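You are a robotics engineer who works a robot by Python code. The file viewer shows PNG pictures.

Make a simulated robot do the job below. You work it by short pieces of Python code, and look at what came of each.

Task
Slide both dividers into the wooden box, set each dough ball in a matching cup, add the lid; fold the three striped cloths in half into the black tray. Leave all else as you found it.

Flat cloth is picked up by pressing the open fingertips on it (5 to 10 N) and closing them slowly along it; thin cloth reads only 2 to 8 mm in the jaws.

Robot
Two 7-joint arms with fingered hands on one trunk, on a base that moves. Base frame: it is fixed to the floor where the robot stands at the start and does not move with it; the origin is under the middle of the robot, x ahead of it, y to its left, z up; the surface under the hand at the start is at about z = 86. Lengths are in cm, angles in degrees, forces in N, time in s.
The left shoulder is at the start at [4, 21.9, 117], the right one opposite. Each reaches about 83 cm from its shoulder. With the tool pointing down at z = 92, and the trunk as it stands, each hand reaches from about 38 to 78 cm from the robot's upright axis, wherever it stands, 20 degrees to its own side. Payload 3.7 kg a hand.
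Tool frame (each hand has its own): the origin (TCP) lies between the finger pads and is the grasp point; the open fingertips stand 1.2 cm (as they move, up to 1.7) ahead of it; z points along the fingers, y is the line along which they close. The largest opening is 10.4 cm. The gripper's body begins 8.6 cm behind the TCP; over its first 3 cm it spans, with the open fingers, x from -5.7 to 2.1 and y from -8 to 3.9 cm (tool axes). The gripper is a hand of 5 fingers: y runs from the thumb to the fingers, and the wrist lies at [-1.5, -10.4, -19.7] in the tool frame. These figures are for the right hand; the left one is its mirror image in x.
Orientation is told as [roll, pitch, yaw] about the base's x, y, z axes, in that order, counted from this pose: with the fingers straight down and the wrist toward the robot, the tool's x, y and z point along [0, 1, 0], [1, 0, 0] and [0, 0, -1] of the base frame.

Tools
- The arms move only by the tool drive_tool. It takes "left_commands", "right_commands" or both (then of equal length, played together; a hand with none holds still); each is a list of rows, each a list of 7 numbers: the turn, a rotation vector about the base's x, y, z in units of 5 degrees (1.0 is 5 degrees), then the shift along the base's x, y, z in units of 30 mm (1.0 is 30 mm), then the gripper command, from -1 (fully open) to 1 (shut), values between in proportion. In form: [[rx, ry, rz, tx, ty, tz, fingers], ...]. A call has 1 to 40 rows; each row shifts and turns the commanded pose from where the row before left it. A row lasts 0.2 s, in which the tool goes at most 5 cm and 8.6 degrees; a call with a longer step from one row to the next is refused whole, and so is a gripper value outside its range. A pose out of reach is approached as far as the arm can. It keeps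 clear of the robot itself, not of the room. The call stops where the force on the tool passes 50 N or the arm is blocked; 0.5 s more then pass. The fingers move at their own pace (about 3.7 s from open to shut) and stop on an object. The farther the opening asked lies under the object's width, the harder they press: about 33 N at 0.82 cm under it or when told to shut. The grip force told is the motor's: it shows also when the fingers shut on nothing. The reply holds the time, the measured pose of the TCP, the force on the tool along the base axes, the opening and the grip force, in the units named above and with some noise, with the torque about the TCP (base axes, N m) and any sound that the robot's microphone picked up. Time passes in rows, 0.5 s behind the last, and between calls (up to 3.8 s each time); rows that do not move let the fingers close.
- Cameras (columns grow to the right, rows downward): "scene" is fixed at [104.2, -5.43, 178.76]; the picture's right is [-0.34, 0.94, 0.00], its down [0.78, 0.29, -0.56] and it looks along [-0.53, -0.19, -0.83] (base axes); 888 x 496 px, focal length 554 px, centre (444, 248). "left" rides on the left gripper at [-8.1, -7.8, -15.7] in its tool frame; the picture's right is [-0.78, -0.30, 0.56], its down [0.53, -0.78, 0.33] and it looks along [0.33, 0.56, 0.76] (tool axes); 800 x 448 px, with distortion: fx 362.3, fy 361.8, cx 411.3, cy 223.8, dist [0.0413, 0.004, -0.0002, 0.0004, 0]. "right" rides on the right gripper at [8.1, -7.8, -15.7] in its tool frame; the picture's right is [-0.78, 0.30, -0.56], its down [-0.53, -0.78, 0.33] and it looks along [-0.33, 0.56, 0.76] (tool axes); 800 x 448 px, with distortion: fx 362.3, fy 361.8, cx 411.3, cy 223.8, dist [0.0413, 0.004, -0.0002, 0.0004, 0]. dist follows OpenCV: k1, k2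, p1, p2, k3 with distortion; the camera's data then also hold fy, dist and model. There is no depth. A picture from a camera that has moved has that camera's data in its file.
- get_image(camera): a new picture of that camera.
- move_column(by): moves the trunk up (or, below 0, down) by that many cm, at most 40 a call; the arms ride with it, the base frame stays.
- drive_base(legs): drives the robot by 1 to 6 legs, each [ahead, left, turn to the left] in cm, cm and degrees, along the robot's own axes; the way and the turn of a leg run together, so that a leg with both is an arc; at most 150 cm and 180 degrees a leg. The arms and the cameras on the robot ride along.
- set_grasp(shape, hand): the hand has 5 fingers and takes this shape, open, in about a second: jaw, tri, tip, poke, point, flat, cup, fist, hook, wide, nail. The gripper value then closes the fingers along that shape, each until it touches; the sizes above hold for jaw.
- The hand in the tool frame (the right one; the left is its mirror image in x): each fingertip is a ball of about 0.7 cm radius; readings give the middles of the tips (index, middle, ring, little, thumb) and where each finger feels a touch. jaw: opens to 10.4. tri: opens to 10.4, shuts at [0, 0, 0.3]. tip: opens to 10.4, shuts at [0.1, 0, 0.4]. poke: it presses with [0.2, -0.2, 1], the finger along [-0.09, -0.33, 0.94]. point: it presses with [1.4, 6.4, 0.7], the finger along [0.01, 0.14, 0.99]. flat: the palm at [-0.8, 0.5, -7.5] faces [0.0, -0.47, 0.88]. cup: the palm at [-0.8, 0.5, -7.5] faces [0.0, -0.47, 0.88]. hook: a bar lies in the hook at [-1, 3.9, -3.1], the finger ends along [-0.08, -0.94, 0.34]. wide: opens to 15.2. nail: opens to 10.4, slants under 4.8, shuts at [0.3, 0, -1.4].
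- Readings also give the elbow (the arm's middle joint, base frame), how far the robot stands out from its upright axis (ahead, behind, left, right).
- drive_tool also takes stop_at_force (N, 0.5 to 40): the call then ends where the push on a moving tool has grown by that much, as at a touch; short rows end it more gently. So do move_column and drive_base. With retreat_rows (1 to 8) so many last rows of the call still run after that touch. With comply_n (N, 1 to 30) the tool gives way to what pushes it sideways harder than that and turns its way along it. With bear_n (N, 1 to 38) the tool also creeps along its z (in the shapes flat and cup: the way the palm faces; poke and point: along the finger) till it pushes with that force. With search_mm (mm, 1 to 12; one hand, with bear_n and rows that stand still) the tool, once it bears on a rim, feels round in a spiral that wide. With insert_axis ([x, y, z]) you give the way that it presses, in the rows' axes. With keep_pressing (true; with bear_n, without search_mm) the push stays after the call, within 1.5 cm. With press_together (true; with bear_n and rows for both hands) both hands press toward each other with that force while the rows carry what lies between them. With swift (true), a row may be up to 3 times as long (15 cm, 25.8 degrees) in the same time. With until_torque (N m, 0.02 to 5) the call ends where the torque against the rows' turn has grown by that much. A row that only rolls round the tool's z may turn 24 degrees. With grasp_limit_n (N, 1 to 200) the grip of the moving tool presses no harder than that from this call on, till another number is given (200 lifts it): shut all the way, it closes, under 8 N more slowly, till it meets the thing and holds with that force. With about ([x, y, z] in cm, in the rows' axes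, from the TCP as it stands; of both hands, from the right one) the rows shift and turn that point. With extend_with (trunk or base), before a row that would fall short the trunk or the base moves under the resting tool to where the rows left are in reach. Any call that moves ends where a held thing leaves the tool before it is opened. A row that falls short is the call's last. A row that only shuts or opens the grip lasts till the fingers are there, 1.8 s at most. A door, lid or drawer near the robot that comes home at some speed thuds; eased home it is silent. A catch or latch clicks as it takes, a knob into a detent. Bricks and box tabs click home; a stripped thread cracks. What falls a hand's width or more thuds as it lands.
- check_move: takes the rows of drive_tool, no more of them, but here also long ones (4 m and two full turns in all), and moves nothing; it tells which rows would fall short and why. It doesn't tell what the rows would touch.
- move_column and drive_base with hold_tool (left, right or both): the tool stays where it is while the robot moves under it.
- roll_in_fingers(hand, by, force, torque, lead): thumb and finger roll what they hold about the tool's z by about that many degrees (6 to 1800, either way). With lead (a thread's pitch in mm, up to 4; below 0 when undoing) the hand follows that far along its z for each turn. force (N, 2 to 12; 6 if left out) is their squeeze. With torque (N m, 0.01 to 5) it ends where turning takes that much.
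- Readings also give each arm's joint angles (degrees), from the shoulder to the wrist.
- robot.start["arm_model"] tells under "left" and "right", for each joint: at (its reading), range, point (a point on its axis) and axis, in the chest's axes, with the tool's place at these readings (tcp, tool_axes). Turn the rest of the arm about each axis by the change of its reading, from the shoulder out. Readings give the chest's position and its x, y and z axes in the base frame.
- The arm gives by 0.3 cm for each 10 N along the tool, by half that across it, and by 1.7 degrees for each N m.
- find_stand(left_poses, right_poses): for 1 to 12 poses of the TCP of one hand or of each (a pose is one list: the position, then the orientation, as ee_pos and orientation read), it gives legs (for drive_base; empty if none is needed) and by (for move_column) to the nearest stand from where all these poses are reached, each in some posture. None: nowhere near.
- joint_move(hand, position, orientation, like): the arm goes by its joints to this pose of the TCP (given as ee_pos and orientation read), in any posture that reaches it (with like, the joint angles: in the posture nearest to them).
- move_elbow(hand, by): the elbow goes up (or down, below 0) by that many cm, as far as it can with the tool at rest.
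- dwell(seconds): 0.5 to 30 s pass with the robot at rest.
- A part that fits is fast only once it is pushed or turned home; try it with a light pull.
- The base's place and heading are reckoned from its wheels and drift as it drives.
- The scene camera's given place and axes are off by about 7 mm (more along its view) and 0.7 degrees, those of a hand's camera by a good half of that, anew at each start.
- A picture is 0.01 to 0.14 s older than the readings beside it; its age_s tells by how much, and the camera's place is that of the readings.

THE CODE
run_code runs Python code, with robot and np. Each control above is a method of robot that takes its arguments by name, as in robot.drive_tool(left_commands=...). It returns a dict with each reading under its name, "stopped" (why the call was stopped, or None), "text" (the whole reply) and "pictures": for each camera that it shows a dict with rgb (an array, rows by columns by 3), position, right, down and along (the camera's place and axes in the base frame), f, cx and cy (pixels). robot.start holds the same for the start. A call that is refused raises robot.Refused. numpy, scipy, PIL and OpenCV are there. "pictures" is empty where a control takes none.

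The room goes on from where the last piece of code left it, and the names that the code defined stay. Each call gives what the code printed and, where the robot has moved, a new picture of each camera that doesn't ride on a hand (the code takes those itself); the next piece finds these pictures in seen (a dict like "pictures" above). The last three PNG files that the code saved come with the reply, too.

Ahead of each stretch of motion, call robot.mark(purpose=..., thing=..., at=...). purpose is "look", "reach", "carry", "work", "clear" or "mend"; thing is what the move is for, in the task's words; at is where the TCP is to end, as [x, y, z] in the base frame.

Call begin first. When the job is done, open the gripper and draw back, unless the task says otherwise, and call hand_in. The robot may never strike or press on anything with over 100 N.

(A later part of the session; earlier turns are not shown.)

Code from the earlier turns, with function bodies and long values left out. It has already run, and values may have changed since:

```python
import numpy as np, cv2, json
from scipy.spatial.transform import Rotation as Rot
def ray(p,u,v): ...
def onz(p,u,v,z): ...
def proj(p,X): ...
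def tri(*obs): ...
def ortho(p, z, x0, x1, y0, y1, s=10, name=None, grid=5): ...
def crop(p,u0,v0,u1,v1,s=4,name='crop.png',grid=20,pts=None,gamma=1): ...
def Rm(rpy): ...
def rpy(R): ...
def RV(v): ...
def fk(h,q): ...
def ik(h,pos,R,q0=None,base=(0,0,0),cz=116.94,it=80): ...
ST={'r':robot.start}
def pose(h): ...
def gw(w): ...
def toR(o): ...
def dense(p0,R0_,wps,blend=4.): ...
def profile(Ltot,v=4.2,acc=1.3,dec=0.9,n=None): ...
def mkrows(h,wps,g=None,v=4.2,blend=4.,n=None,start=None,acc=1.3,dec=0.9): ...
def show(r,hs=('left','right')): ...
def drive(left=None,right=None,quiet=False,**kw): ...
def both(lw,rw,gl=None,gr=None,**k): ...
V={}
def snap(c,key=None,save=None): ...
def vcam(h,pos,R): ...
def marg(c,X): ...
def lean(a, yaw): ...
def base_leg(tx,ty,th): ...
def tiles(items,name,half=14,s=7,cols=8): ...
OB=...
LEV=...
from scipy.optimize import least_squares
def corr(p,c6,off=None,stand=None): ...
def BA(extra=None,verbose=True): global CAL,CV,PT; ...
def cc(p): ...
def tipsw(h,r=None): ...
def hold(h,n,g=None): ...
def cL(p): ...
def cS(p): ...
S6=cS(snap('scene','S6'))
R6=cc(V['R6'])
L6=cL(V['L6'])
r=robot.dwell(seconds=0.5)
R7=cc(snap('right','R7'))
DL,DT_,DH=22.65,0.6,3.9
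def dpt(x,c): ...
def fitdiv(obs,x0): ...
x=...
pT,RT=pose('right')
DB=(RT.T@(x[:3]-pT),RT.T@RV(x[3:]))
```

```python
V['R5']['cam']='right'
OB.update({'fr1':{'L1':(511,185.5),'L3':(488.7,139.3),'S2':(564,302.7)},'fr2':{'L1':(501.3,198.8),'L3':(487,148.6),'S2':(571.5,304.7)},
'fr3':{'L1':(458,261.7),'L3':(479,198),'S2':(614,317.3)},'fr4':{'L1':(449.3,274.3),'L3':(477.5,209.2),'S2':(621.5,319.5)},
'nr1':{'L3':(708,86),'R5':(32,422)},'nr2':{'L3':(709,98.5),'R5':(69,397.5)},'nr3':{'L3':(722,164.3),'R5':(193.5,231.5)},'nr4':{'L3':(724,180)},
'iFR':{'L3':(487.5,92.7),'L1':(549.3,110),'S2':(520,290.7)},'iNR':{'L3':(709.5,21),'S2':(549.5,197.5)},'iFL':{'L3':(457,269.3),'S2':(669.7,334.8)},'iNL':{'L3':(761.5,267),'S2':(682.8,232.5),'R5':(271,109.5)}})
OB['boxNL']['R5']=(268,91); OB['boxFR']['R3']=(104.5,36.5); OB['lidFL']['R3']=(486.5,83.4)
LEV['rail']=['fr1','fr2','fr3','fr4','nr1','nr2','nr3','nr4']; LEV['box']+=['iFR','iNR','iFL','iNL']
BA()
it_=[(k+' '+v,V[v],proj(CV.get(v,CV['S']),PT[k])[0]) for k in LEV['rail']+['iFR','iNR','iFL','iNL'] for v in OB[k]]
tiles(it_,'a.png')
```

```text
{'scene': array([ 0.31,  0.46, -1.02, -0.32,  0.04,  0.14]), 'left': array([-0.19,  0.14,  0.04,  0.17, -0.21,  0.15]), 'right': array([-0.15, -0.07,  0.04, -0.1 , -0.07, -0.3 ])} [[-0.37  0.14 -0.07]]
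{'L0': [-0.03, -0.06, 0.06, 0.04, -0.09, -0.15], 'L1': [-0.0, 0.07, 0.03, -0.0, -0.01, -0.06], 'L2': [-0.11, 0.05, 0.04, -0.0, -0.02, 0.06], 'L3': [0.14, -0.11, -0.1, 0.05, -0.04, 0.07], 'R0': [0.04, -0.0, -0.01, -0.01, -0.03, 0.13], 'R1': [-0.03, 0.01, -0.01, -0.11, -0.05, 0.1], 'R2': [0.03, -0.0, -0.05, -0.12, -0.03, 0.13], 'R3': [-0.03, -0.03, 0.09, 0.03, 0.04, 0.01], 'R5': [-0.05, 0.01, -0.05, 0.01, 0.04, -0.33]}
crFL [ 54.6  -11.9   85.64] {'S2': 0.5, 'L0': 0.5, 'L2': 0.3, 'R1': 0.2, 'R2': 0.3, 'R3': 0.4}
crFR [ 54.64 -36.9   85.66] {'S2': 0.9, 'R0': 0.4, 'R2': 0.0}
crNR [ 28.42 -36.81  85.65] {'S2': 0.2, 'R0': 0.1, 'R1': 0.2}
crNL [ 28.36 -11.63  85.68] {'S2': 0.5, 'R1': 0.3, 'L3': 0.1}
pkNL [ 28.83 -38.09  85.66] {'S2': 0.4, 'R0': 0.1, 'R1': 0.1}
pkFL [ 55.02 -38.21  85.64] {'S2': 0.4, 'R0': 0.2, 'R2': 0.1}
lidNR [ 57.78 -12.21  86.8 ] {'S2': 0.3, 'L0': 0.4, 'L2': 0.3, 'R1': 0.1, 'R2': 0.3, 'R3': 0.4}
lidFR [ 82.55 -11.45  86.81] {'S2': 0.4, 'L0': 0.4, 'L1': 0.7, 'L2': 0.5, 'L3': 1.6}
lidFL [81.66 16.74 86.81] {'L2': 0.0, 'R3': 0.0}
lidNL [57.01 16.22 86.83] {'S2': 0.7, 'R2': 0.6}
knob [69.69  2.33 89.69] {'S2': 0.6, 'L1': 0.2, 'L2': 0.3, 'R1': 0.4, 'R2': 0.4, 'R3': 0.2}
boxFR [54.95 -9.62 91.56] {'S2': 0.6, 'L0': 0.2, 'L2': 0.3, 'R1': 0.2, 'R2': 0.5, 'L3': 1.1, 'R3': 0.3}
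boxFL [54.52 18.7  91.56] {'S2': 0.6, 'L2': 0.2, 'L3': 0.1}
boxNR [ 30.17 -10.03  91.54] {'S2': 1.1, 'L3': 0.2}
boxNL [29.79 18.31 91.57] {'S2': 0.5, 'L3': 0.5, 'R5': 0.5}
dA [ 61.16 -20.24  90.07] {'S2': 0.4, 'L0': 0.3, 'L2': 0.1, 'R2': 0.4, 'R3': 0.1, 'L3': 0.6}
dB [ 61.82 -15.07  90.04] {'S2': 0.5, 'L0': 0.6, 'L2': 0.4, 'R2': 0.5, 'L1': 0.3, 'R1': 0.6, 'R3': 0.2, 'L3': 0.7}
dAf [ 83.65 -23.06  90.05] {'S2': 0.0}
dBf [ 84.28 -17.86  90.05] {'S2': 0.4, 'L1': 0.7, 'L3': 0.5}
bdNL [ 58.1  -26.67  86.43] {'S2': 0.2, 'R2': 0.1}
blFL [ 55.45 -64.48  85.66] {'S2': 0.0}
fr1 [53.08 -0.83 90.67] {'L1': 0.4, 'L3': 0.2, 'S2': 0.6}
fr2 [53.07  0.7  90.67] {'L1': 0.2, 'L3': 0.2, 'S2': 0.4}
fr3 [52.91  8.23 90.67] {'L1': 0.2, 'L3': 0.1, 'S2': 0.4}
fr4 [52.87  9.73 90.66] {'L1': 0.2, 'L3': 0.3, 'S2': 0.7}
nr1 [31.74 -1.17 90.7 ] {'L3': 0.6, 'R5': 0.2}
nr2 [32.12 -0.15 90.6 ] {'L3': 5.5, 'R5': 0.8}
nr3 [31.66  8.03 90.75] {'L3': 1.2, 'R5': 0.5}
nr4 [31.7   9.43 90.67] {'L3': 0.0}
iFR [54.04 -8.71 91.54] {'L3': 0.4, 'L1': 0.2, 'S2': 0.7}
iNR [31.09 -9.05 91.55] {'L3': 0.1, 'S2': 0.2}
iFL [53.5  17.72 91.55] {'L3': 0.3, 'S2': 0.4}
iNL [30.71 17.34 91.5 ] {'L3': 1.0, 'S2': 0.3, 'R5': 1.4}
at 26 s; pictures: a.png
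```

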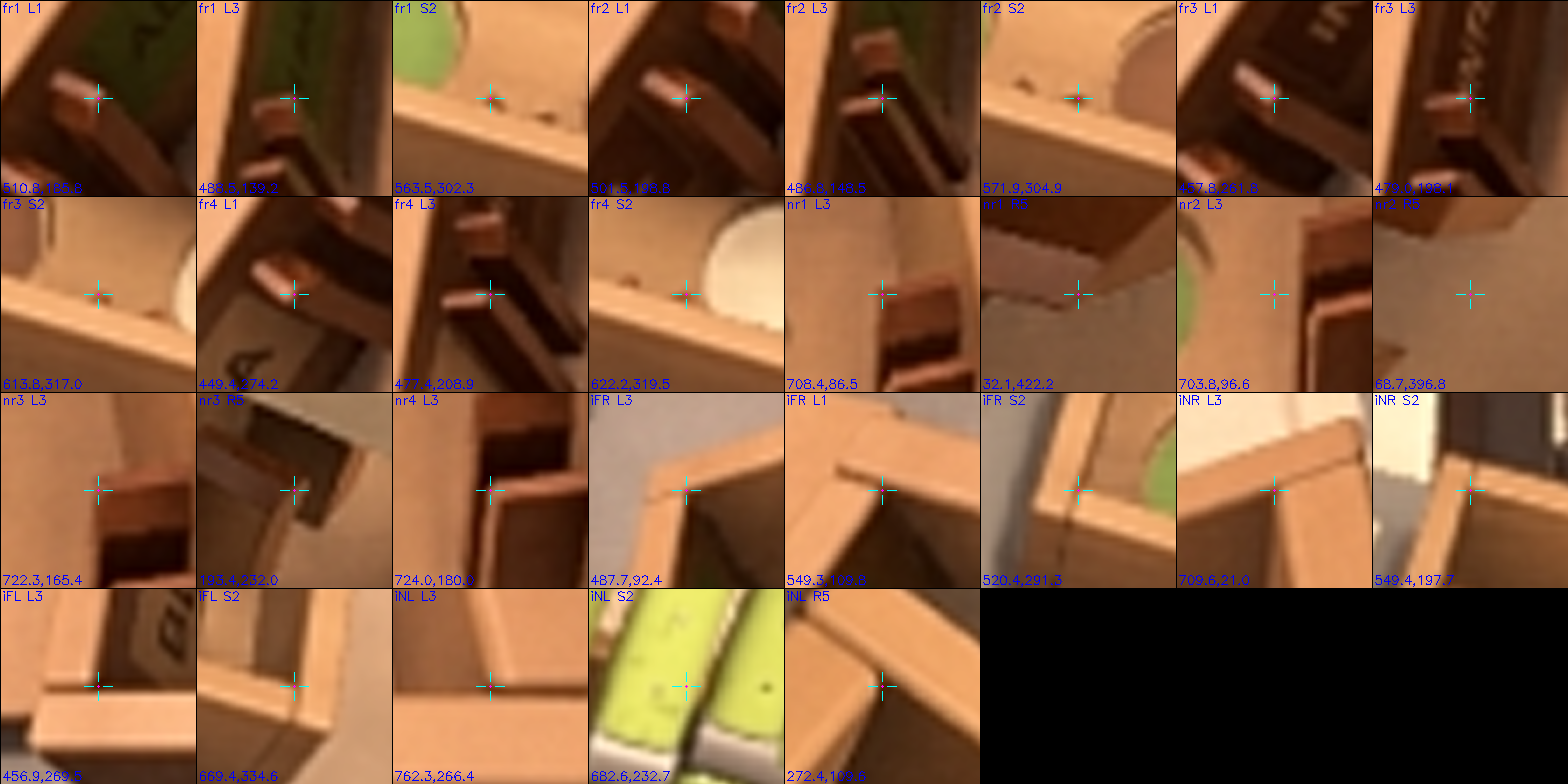

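```python
del OB['nr2']['R5']; del OB['iNL']['S2']; BA(verbose=False)
BC=np.mean([PT[k] for k in('boxFR','boxFL','boxNR','boxNL')],0); BY=0.93
def bx(a,b,z): return np.r_[(BC+RV([0,0,BY])@[a,b,0])[:2],z]
print(BC,[ (k,(RV([0,0,-BY])@(PT[k]-BC)).round(2).tolist()) for k in LEV['rail']+['iFR','iNR','iFL','iNL']])
def hand_for(c,Rw,inh):
    Rh=Rw@inh[1].T; return c-Rh@inh[0],Rh
ph,Rh=hand_for(bx(0,4.52,94.4),RV([0,0,BY]),DB); print(ph,rpy(Rh))
robot.mark(purpose="carry",thing="first divider",at=ph.round(1).tolist())
rows=mkrows('right',[([73.0,-16.5,97.5],None),(ph+[2,-2,2.2],Rh),(ph,Rh)],v=3.8,blend=[3,2],acc=.8,dec=.6)
r=drive(right=rows+hold('right',1))
snap('left','L8','l.png');snap('right','R8','r.png');snap('scene','S8')
```

```text
[42.32744069  4.36986628 91.51198666] [('fr1', [10.64, -5.35, -0.88]), ('fr2', [10.66, -3.82, -0.88]), ('fr3', [10.62, 3.72, -0.88]), ('fr4', [10.61, 5.22, -0.89]), ('nr1', [-10.68, -5.48, -0.89]), ('nr2', [-10.62, -3.85, -0.88]), ('nr3', [-10.62, 3.81, -0.83]), ('nr4', [-10.58, 5.28, -0.88]), ('iFR', [11.47, -13.26, -0.01]), ('iNR', [-11.5, -13.21, -0.01]), ('iFL', [11.37, 13.21, -0.01]), ('iNL', [-11.43, 13.19, -0.07])]
[42.18834312  8.76379767 95.24955587] [ 0.58418014 -2.7708239  91.86036071]
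t=31.1 stopped=None base=[9.21, -17.7, 24.5] cz=121.97
 right: [42.33, 8.67, 95.15] [0.7, -3.0, 91.8] F=[0.0, -0.1, -0.4] M=[0.02, 0.0, 0.01] gap=0.36 gf=20.7 q=[45, 8, -53, 106, 46, -81, 3] el=[44.8, -28.8, 100.4]
 right_touch: [[1.03, 0.38, 0.4], [-0.84, 0.48, 0.27], None, None, [0.03, -0.13, 0.2]]
at 31 s; pictures: scene, l.png, r.png
```

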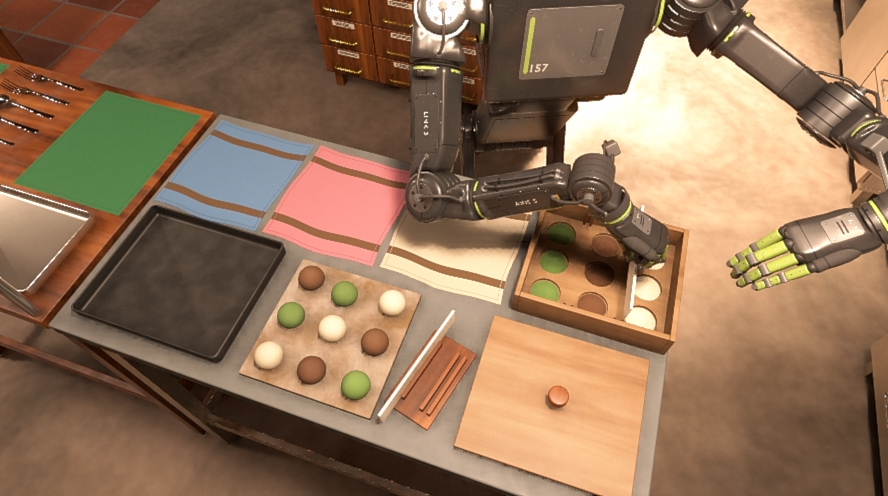

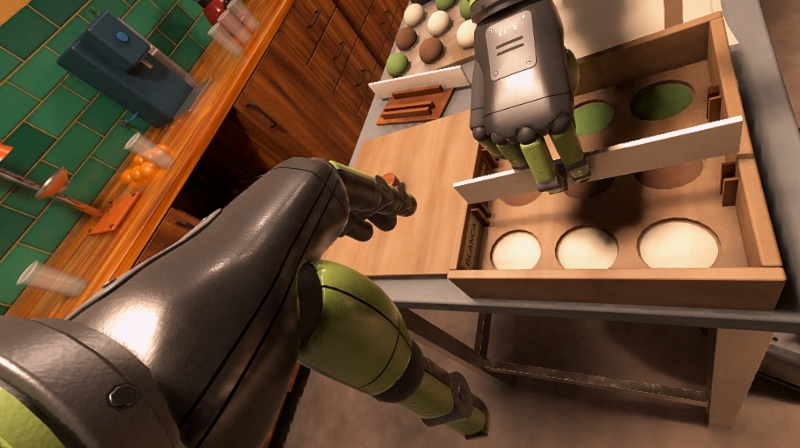

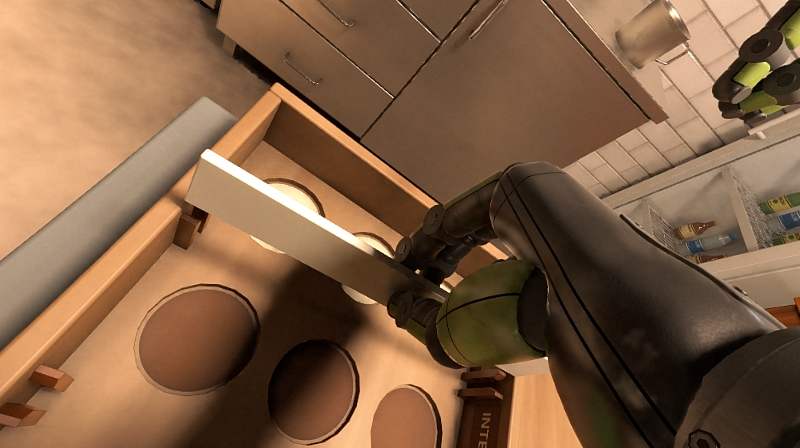

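```python
def indiv(inh):
    pT,RT=pose('right'); return np.r_[pT+RT@inh[0],np.degrees(Rot.from_matrix(RT@inh[1]).as_rotvec())]
xd=indiv(DB); print(xd.round(2))
L8,R8,S8=cL(V['L8']),cc(V['R8']),cS(V['S8'])
def divtiles(xd,L,R,S,name='a.png'):
    it_=[(f'L {c}',L,proj(L,dpt(xd,c))[0]) for c in[(-1,1,1),(-1,1,-1),(1,1,1),(1,1,-1)]]
    it_+=[(f'R {c}',R,proj(R,dpt(xd,c))[0]) for c in[(-1,-1,1),(-1,-1,-1),(1,-1,-1)]]
    it_+=[(f'S {c}',S,proj(S,dpt(xd,c))[0]) for c in[(1,0,1),(1,0,-1)]]
    it_+=[(f'R {k}',R,proj(R,PT[k])[0]) for k in['boxNL','iNL','nr1','nr2','nr3','fr1','fr2']]
    it_+=[(f'L {k}',L,proj(L,PT[k])[0]) for k in['boxNL','boxFL','nr4','fr4']]
    tiles(it_,name,half=15,s=10,cols=5)
divtiles(xd,L8,R8,S8)
```

```text
[42.39  8.8  94.3   0.23  0.12  0.88]
at 31 s; pictures: a.png
```

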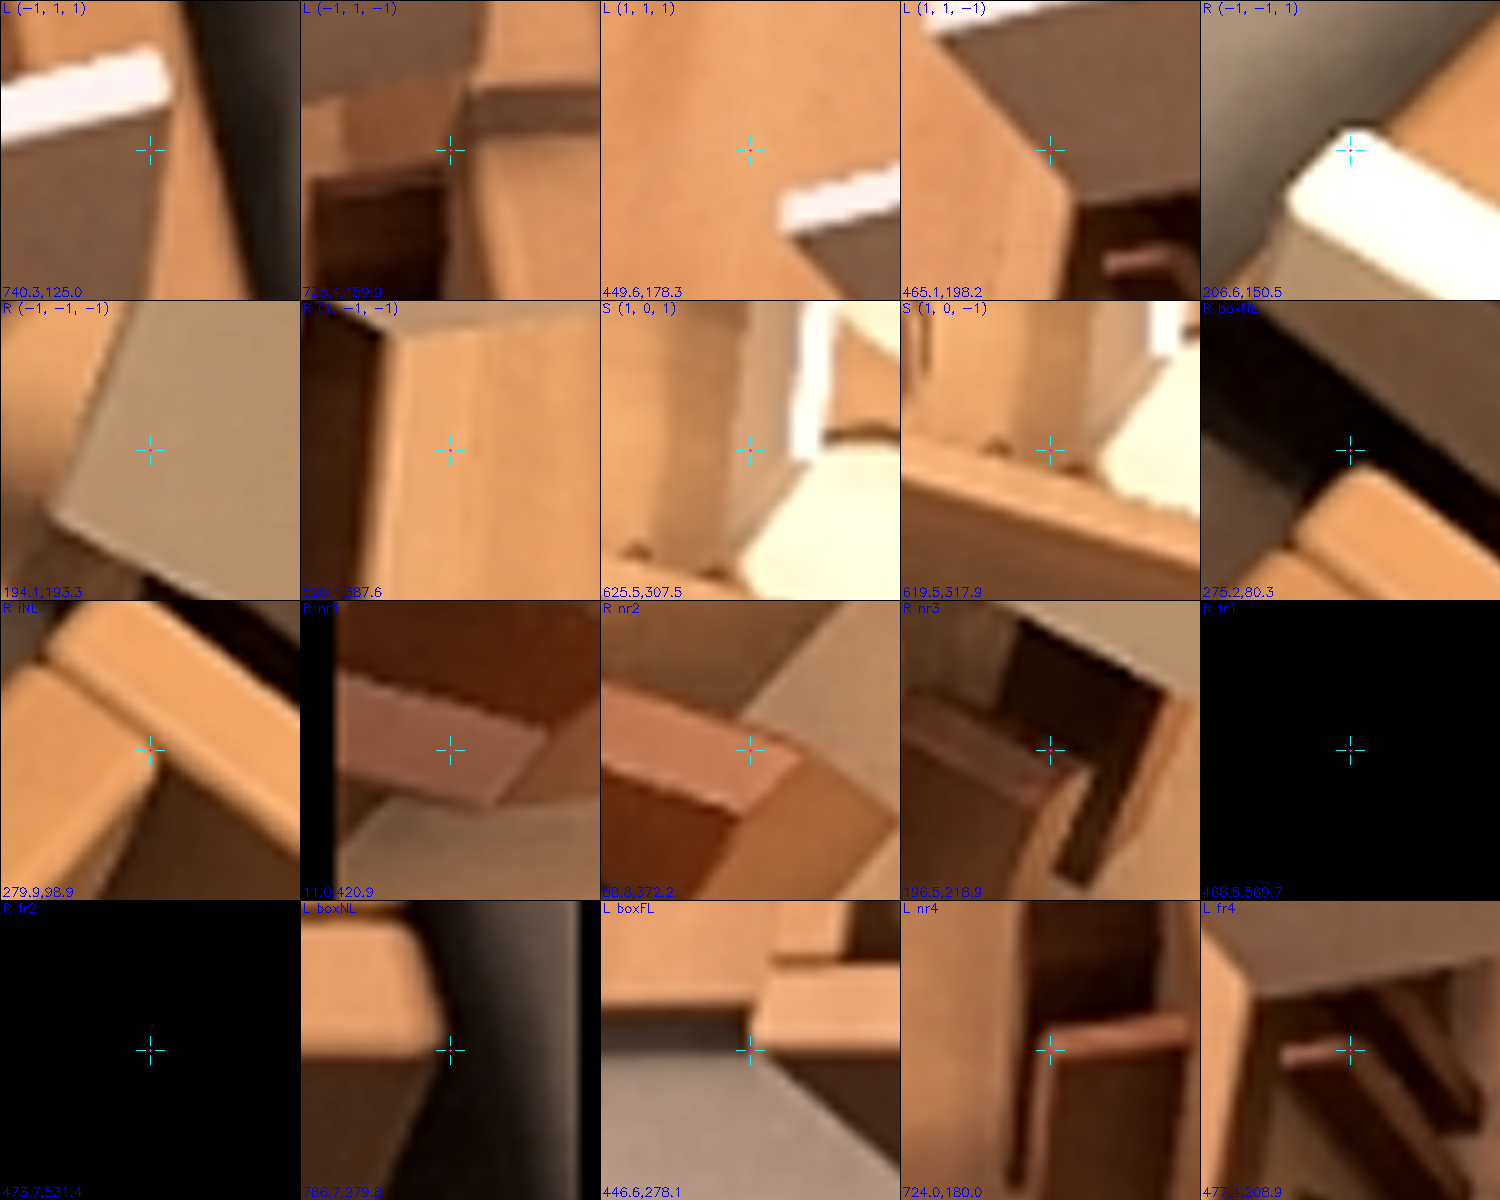

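```python
def reg(p,obs,sp=.2,sr=.25):
    base=p
    def mk(o): return corr(base,np.zeros(6),o)|{'rgb':base['rgb']}
    f=lambda o:np.r_[np.concatenate([(proj(mk(o),PT[k] if isinstance(k,str) else k)[0]-uv)/.7 for k,uv in obs]),o/([sp]*3+[sr]*3)]
    s=least_squares(f,np.zeros(6),loss='soft_l1',f_scale=2); print('reg',s.x.round(2),(s.fun[:-6]*.7).round(1)); return mk(s.x),s.x
R8r,o8=reg(R8,[('boxNL',(276.3,81.3)),('iNL',(281,100)),('nr1',(18.3,422.8)),('nr2',(59,375.5)),('nr3',(197,222))])
def fitdiv(obs,x0,free=False):
    global DL,DH
    def f(x):
        global DL,DH
        if free: DL,DH=x[6:8]
        return np.concatenate([(proj(p,dpt(x,c))[0]-uv)*w for p,c,uv,w in obs])
    s=least_squares(f,np.r_[x0,DL,DH] if free else np.array(x0,float)); f(s.x); print('res',s.fun.round(1),DL,DH); return s.x[:6]
def report(x):
    Rw=RV([0,0,-BY])@RV(x[3:]); print('div eul',Rot.from_matrix(Rw).as_euler('xyz',degrees=True).round(2),'centre',(RV([0,0,-BY])@(x[:3]-[BC[0],BC[1],0])).round(2))
    for c in[(-1,0,-1),(1,0,-1)]: print(c,(RV([0,0,-BY])@(dpt(x,c)-[BC[0],BC[1],0])).round(2))
x8=fitdiv([(L8,(-1,1,1),(742.5,120.5),1),(L8,(-1,1,-1),(737,152),.6),(L8,(1,1,1),(452.8,186.8),1),(L8,(1,1,-1),(467.5,203.8),1),(R8r,(-1,-1,1),(200,155.5),1),(R8r,(-1,-1,-1),(184.3,199.8),1),(R8r,(1,-1,-1),(514.5,376.5),1),(S8,(1,0,1),(631,308.3),1.5)],xd,free=True)
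report(x8)
```

```text
reg [-0.12  0.13  0.12 -0.31  0.03 -0.15] [-0.5  0.4 -0.3  0.4 -3.   0.6  3.2 -0.7  1.  -0.8]
res [ 0.3 -0.1  0.8  0.1 -0.2 -0.   1.   0.1  0.4  0.1 -0.1  0.3  0.6 -0.3
 -0.7  0.2] 22.49711991678254 3.8087496070402427
div eul [-3.57  1.29  3.01] centre [-0.12  4.6  94.22]
(-1, 0, -1) [-11.39   3.89  92.57]
(1, 0, -1) [11.07  5.07 92.06]
at 31 s; pictures: none, as the robot has not moved
```

```python
def inhand(x):
    pT,RT=pose('right'); return (RT.T@(x[:3]-pT),RT.T@RV(x[3:]))
DB=inhand(x8)
ph,Rh=hand_for(bx(0,4.52,91.8+DH/2),RV([0,0,BY]),DB); print(ph,rpy(Rh))
robot.mark(purpose="work",thing="first divider",at=ph.round(1).tolist())
r=drive(right=mkrows('right',[(ph,Rh)],v=1,acc=.4,dec=.4)+hold('right',1))
L9,R9,S9=cL(snap('left','L9')),cc(snap('right','R9')),cS(snap('scene','S9'))
R9=corr(R9,np.zeros(6),o8)
xd=indiv(DB); report(xd); divtiles(xd,L9,R9,S9)
```

```text
[42.41969086  8.52078629 94.62164852] [-0.46378397 -6.61495216 88.84440741]
t=32.4 stopped=None base=[9.21, -17.7, 24.5] cz=121.96
 right: [42.37, 8.48, 94.6] [-0.5, -6.5, 88.9] F=[-0.1, 0.0, -0.5] M=[0.01, -0.01, 0.0] gap=0.36 gf=20.3 q=[42, 10, -54, 110, 41, -78, 5] el=[43.99, -30.21, 99.2]
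 right_touch: [[1.09, 0.4, 0.46], [-0.88, 0.39, 0.23], None, None, [0.08, -0.1, 0.24]]
div eul [-0.12 -0.03  0.05] centre [-5.000e-02  4.480e+00  9.368e+01]
(-1, 0, -1) [-11.3    4.46  91.77]
(1, 0, -1) [11.2   4.48 91.78]
at 32 s; pictures: scene, a.png
```

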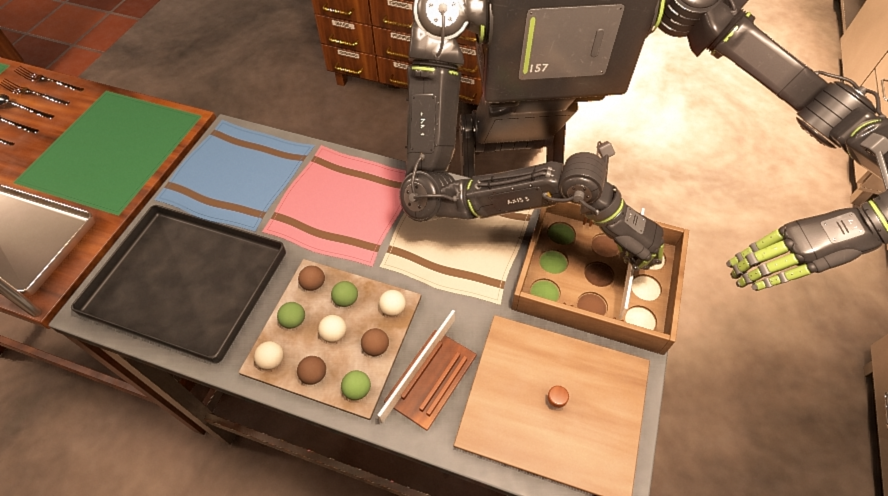

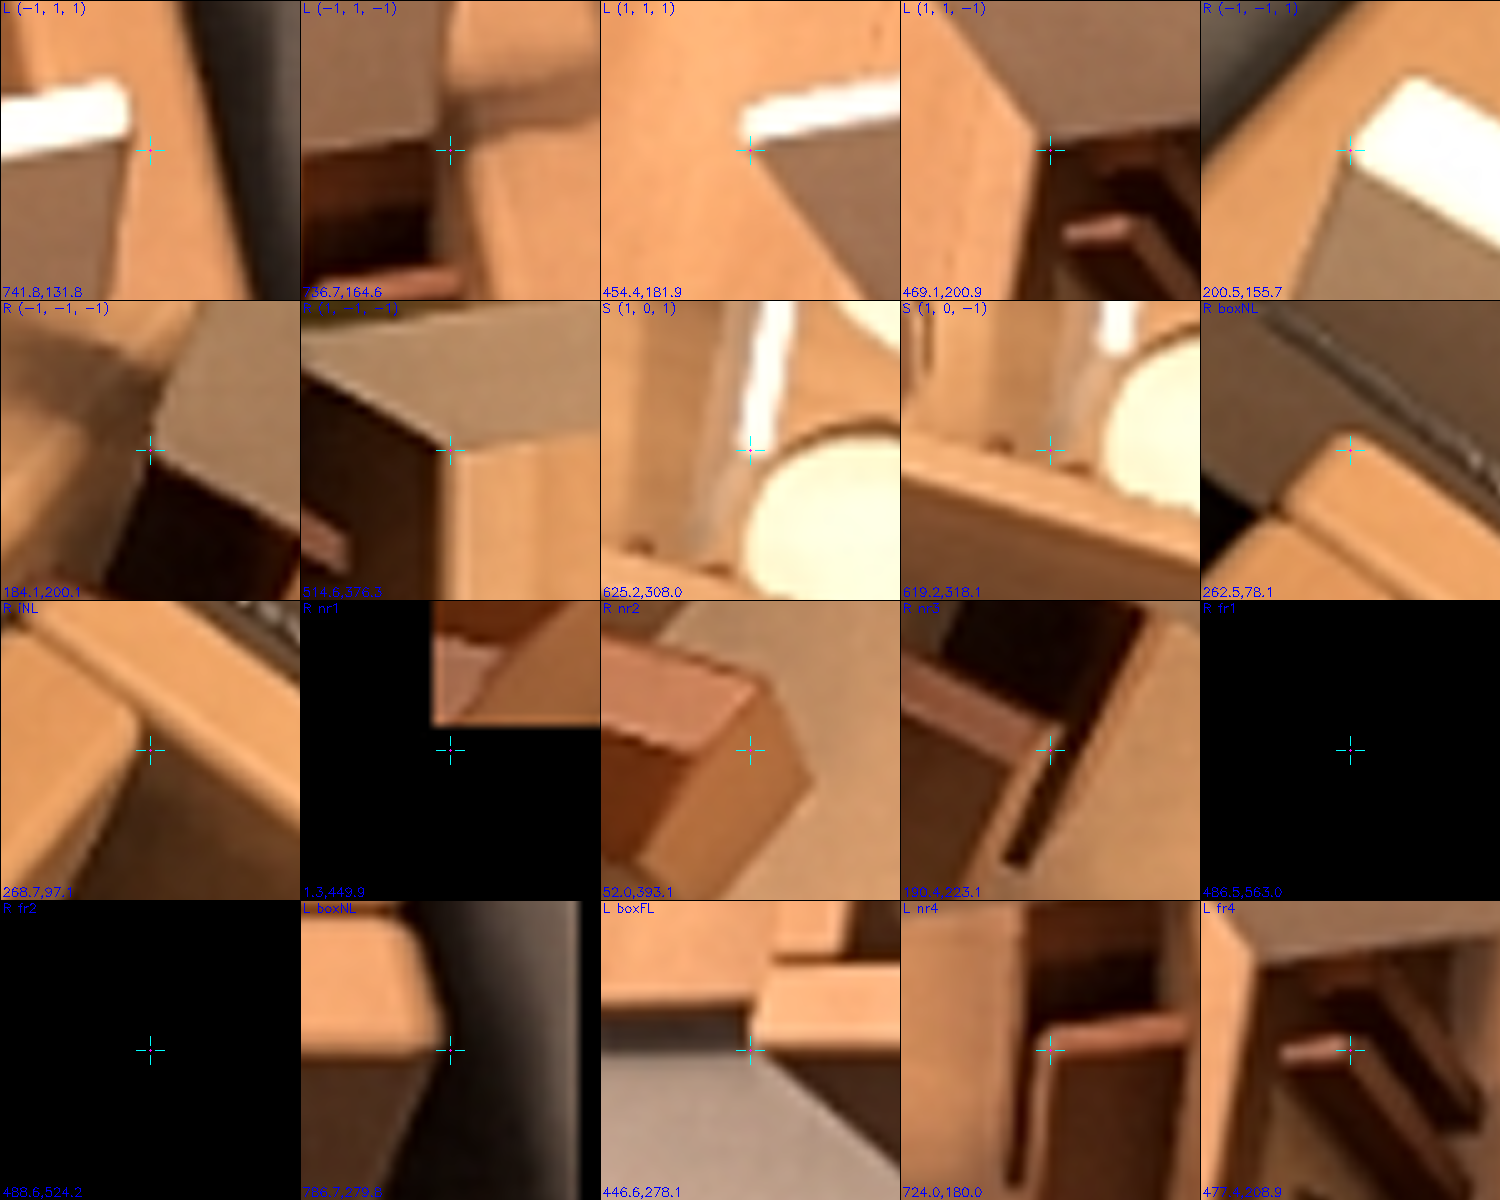

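```python
robot.mark(purpose="work",thing="first divider",at=[42.3,8.5,89.2])
p_,R_=pose('right')
rows=[[0,0,0,-.05/3,0,-.4/3,1.]]+[[0,0,0,0,0,-.45/3,1.] for _ in range(12)]
r=drive(right=rows,stop_at_force=4); print(r['text'][:200])
L9,R9,S9=cL(snap('left','L10','l.png')),cc(snap('right','R10','r.png')),cS(snap('scene','S10'))
report(indiv(DB))
```

```text
t=35.5 stopped=stopped in row 13 (right hand): the force on the tool changed by as much as was asked; the commanded pose now lies on the row's line, as far along as the tool got base=[9.21, -17.7, 24.5] cz=121.96
 right: [42.31, 8.55, 89.75] [-0.5, -6.6, 88.9] F=[-0.1, -0.2, 1.1] M=[-0.01, -0.01, -0.01] gap=0.36 gf=20.4 q=[37, 12, -56, 106, 38, -71, 2] el=[42.49, -31.71, 97.59]
 right_touch: [[0.93, 0.38, 0.42], [-0.89, 0.51, 0.24], None, None, [0.13, 0.0, 0.24]]
time: 35.5
left_ee_pos: [45.92, 26.22, 107.92]
left_orientation: [-5.4, -8.8, -59.4]
left_ft_force: [-0.6, -0.4, -0.1]
left_moment: [0.03, -0.08, 0.07]
left_finger_gap: 10.37
left_grasp_force: 0.0
lef
div eul [-0.02 -0.04  0.05] centre [-0.11  4.55 88.83]
(-1, 0, -1) [-11.36   4.54  86.92]
(1, 0, -1) [11.14  4.56 86.94]
at 36 s; pictures: scene, l.png, r.png
```

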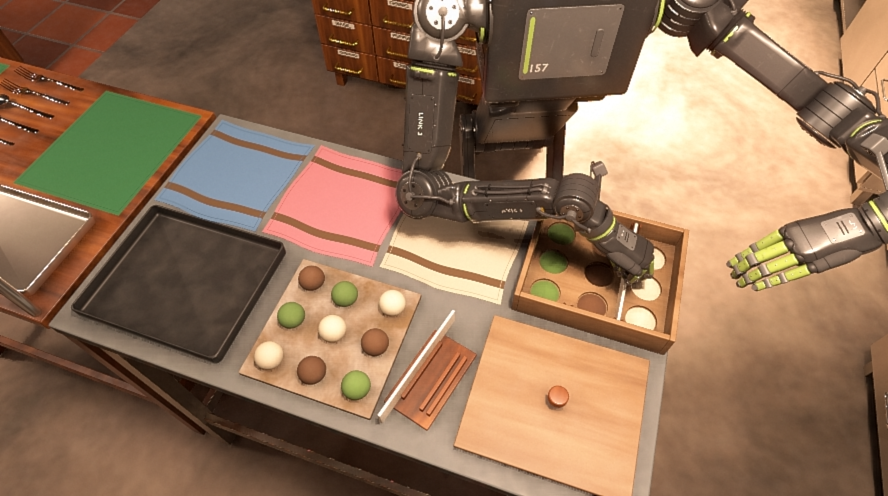

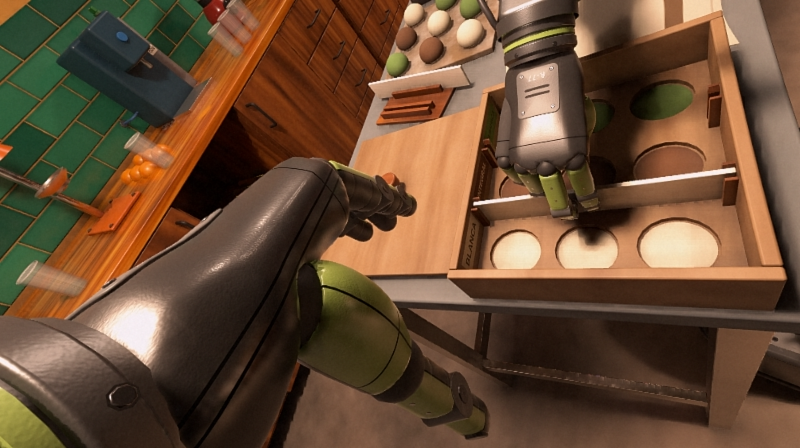

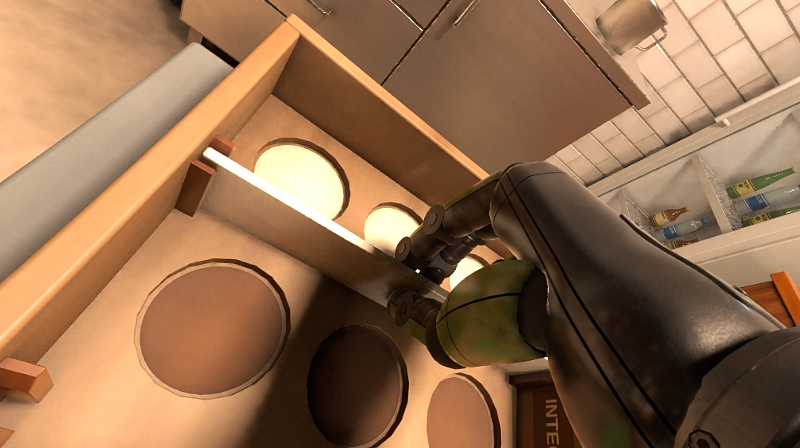

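```python
crop(S9,365,300,485,440,7,'a.png',10); crop(L9,355,50,485,135,9,'b.png',10,gamma=.8)
robot.mark(purpose="clear",thing="first divider",at=[42.3,8.5,95])
r=drive(right=hold('right',1,gw(3.0)),quiet=True); print(r['right_finger_gap'],r['time'])
p_,R_=pose('right')
RA=RV([0,0,-12.5])@RV([3,0,0])@Rm([0,0,90])
robot.mark(purpose="reach",thing="second divider",at=[72.05,-21.65,89.65])
rows=mkrows('right',[(p_+[0,0,7.5],None),([72.05,-21.65,97],RA),([72.05,-21.65,93.2],RA)],blend=[3.5,3])
r=drive(right=rows)
R11=cc(snap('right','R11','r.png')); L11=cL(snap('left','L11')); S11=cS(snap('scene','S11'))
```

```text
2.96 37.0
t=41.6 stopped=None base=[9.21, -17.7, 24.5] cz=121.96
 right: [72.08, -21.63, 93.14] [0.1, -2.9, 77.8] F=[0.0, -0.1, 0.0] M=[0.02, 0.0, 0.01] gap=2.96 gf=0.0 q=[41, 45, -26, 80, 79, -75, -42] el=[46.7, -48.49, 105.9]
at 42 s; pictures: scene, a.png, b.png, r.png
```

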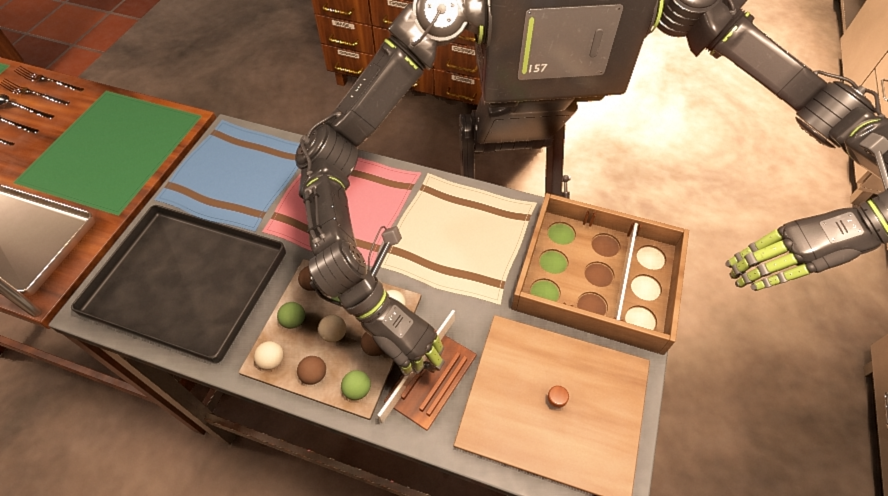

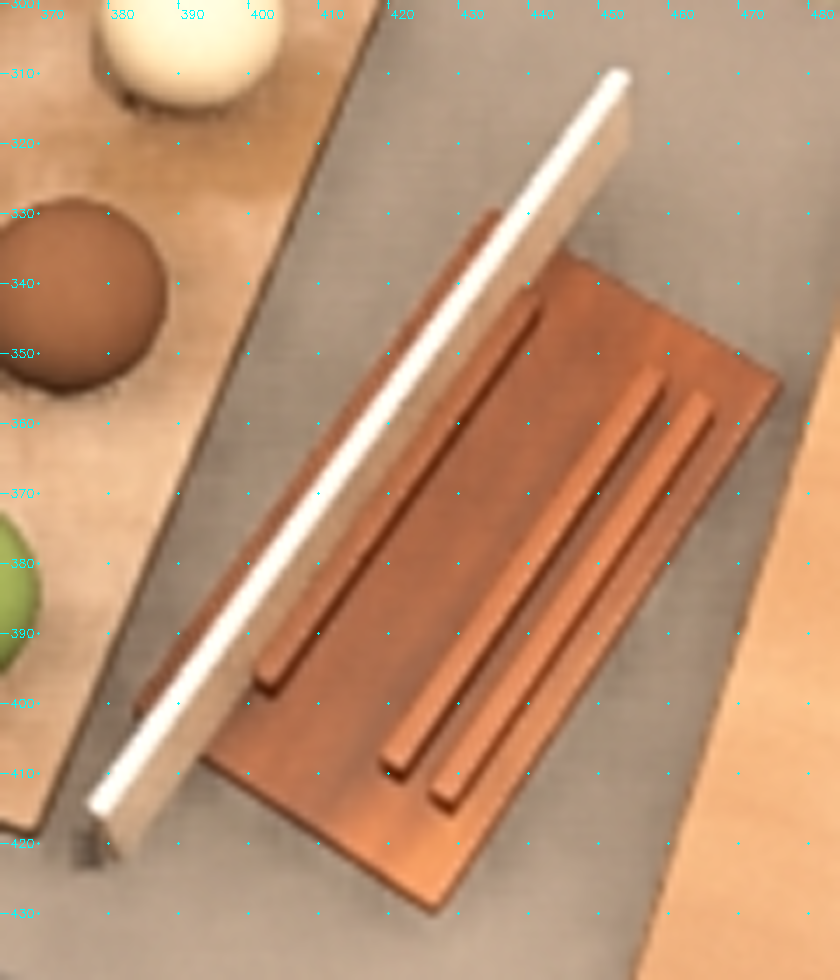

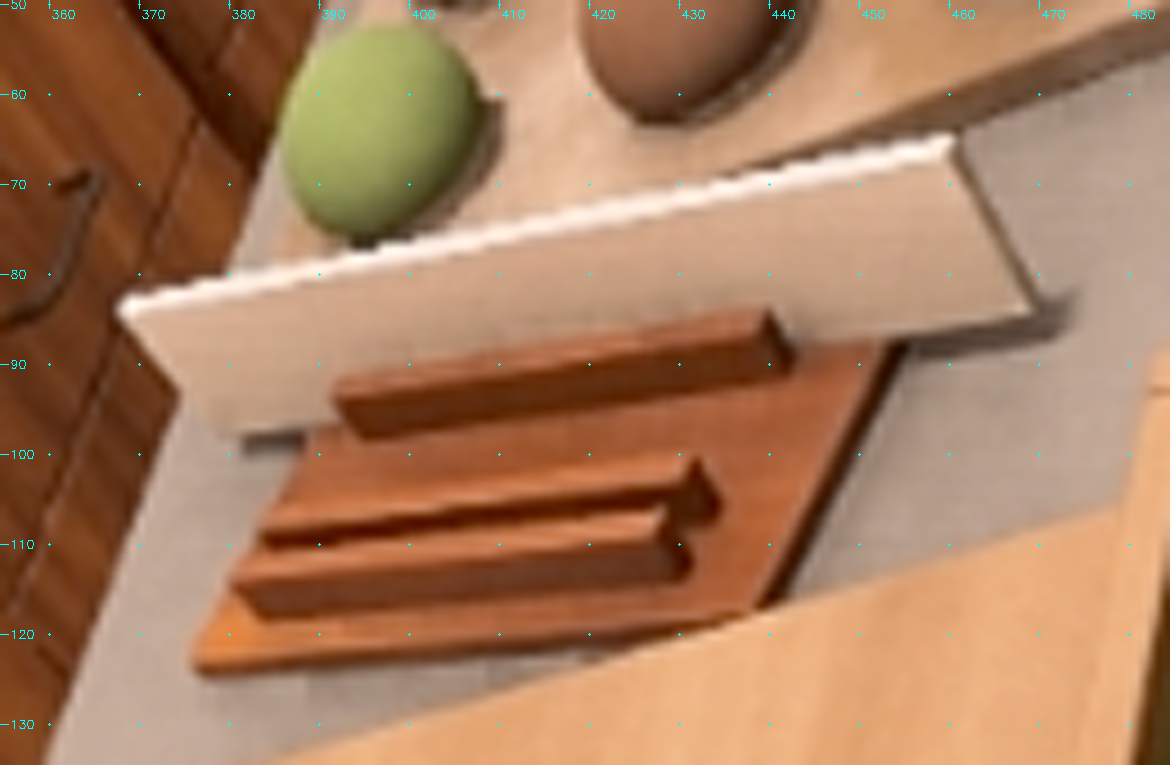

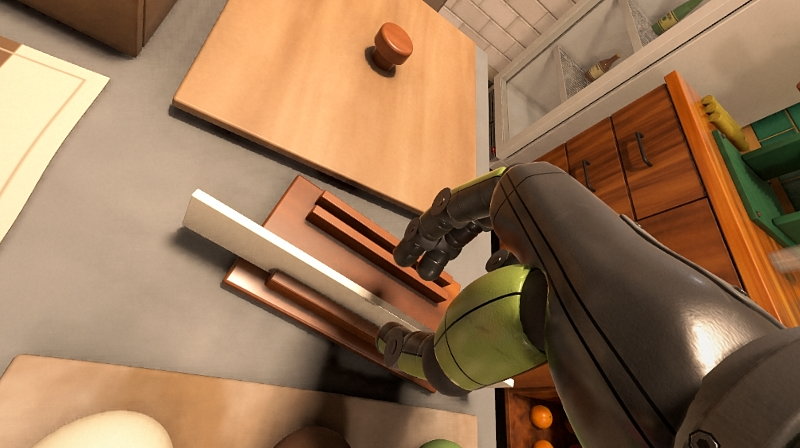

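```python
R11r,o11=reg(R11,[('crFL',(110,78)),('lidNR',(172,99.5)),('knob',(397,39))])
xA=fitdiv([(S9,(-1,0,1),(453,309.8),1),(S9,(1,0,1),(378.3,415),1),(S9,(1,1,-1),(382,422),.7),(L9,(-1,1,1),(460.5,66.7),1),(L9,(-1,1,-1),(469.3,84),1),(L9,(1,1,1),(367.8,84.7),1),(R11r,(-1,0,1),(194.5,191.5),1),(R11r,(-1,-1,-1),(181.5,224.5),.7)],[72,-21.6,88,0,0,-12.5])
print(xA.round(2),dpt(xA,(0,0,1))-o11[:3])
it_=[(f'R {c}',R11r,proj(R11r,dpt(xA,c))[0]) for c in[(-1,-1,1),(-1,-1,-1),(1,-1,1)]]+[(k,R11r,proj(R11r,PT[k])[0]) for k in('crFL','lidNR','knob')]
tiles(it_,'a.png',half=15,s=8,cols=6)
```

```text
reg [ 0.03 -0.02 -0.02 -0.05  0.01  0.14] [-0.5 -0.   0.8  0.1 -0.2 -0.1]
res [ 0.2  0.  -0.  -0.5  0.1  0.2 -1.6  0.1 -0.7  0.7 -0.1  0.2 -0.2  0.1
 -0.5  0.1] 22.49711991678254 3.8087496070402427
[ 71.98 -21.66  88.13   0.37   0.43 -13.12] [ 71.96598439 -21.65552747  90.04881027]
at 42 s; pictures: a.png
```

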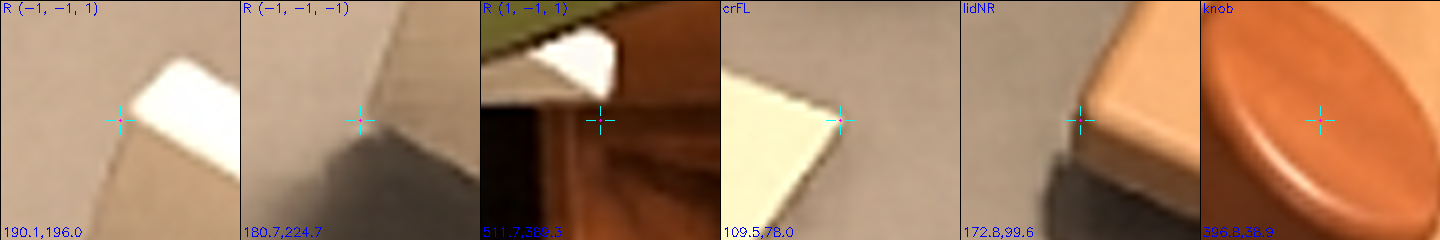

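```python
RA=RV([0,0,-12.9])@RV([3,0,0])@Rm([0,0,90])
robot.mark(purpose="reach",thing="second divider",at=[71.97,-21.73,89.6])
r=drive(right=mkrows('right',[([71.97,-21.73,89.62],RA)],v=2)+hold('right',1,1.0),grasp_limit_n=20)
print(r['right_fingertips'])
if r['right_grasp_force']>10 and abs(r['right_ft_force'][2])<4:
    robot.mark(purpose="carry",thing="second divider",at=[71.97,-21.73,92.6])
    p_,R_=pose('right')
    r=drive(right=mkrows('right',[(p_+[0,0,3],None)],v=1,acc=.4,dec=.6))
R12=cc(snap('right','R12','r.png')); L12=cL(snap('left','L12')); S12=cS(snap('scene','S12'))
```

```text
t=44.3 stopped=None base=[9.21, -17.7, 24.5] cz=121.96
 right: [71.97, -21.67, 89.69] [-0.2, -3.1, 76.7] F=[0.4, 0.0, 0.1] M=[0.01, -0.01, -0.05] gap=0.0 gf=20.2 q=[38, 44, -26, 79, 78, -71, -44] el=[45.81, -48.6, 104.6]
 right_touch: [[1.31, -0.11, 0.4], [-0.79, 0.12, 0.31], None, None, [0.13, -0.5, 0.3]]
[[1.38, 0.27, 0.43], [-0.84, 0.63, 0.35], [-2.51, -0.7, -6.01], [-3.64, -0.8, -6.62], [0.09, -0.86, 0.32]]
t=46.0 stopped=None base=[9.21, -17.7, 24.5] cz=121.96
 right: [71.95, -21.7, 92.65] [-0.2, -3.1, 76.8] F=[0.0, 0.0, -0.4] M=[0.01, 0.01, 0.0] gap=0.0 gf=20.0 q=[40, 45, -25, 81, 78, -74, -41] el=[46.31, -48.81, 105.61]
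 right_touch: [[0.56, 0.01, 0.46], [-0.87, 0.23, 0.29], None, None, [-0.14, -0.4, 0.24]]
at 46 s; pictures: scene, r.png
```

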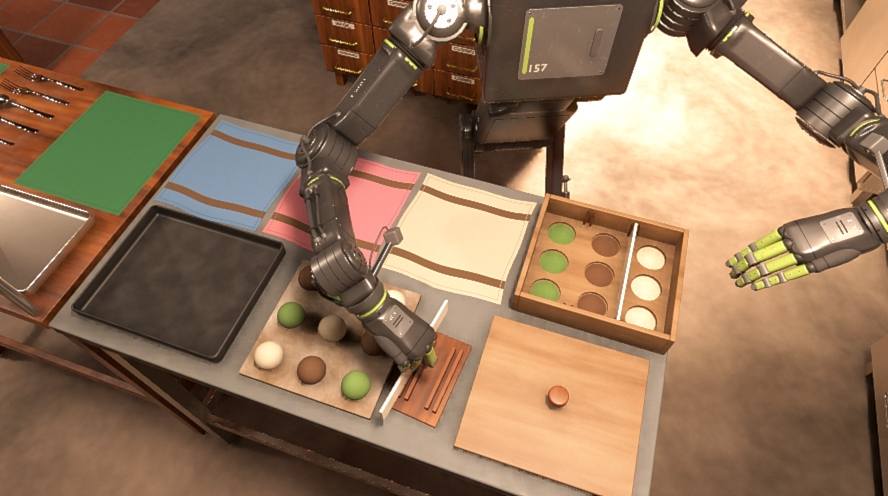

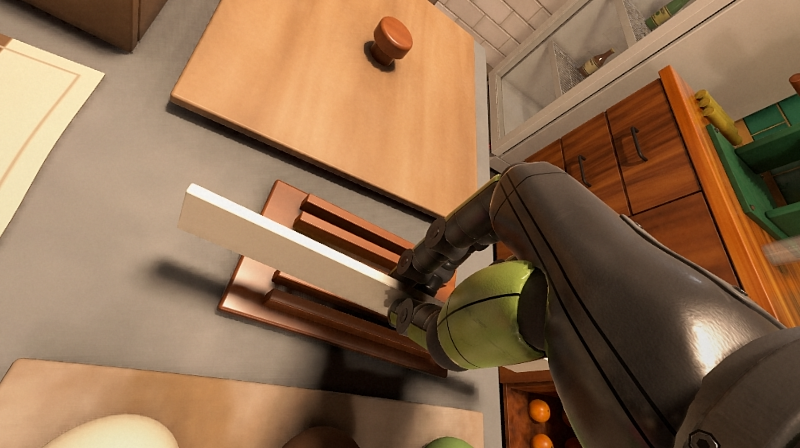

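```python
print(ST['r']['right_fingertips'])
crop(S12,365,290,470,435,7,'a.png',10); crop(L12,355,35,485,125,9,'b.png',10,gamma=.8); crop(R12,160,160,560,420,4,'c.png',20,gamma=.7)
```

```text
[[0.6, 0.36, 0.52], [-0.84, 0.59, 0.26], [-2.53, -0.48, -6.48], [-3.76, -0.62, -7.02], [-0.07, -0.9, 0.33]]
at 46 s; pictures: a.png, b.png, c.png
```

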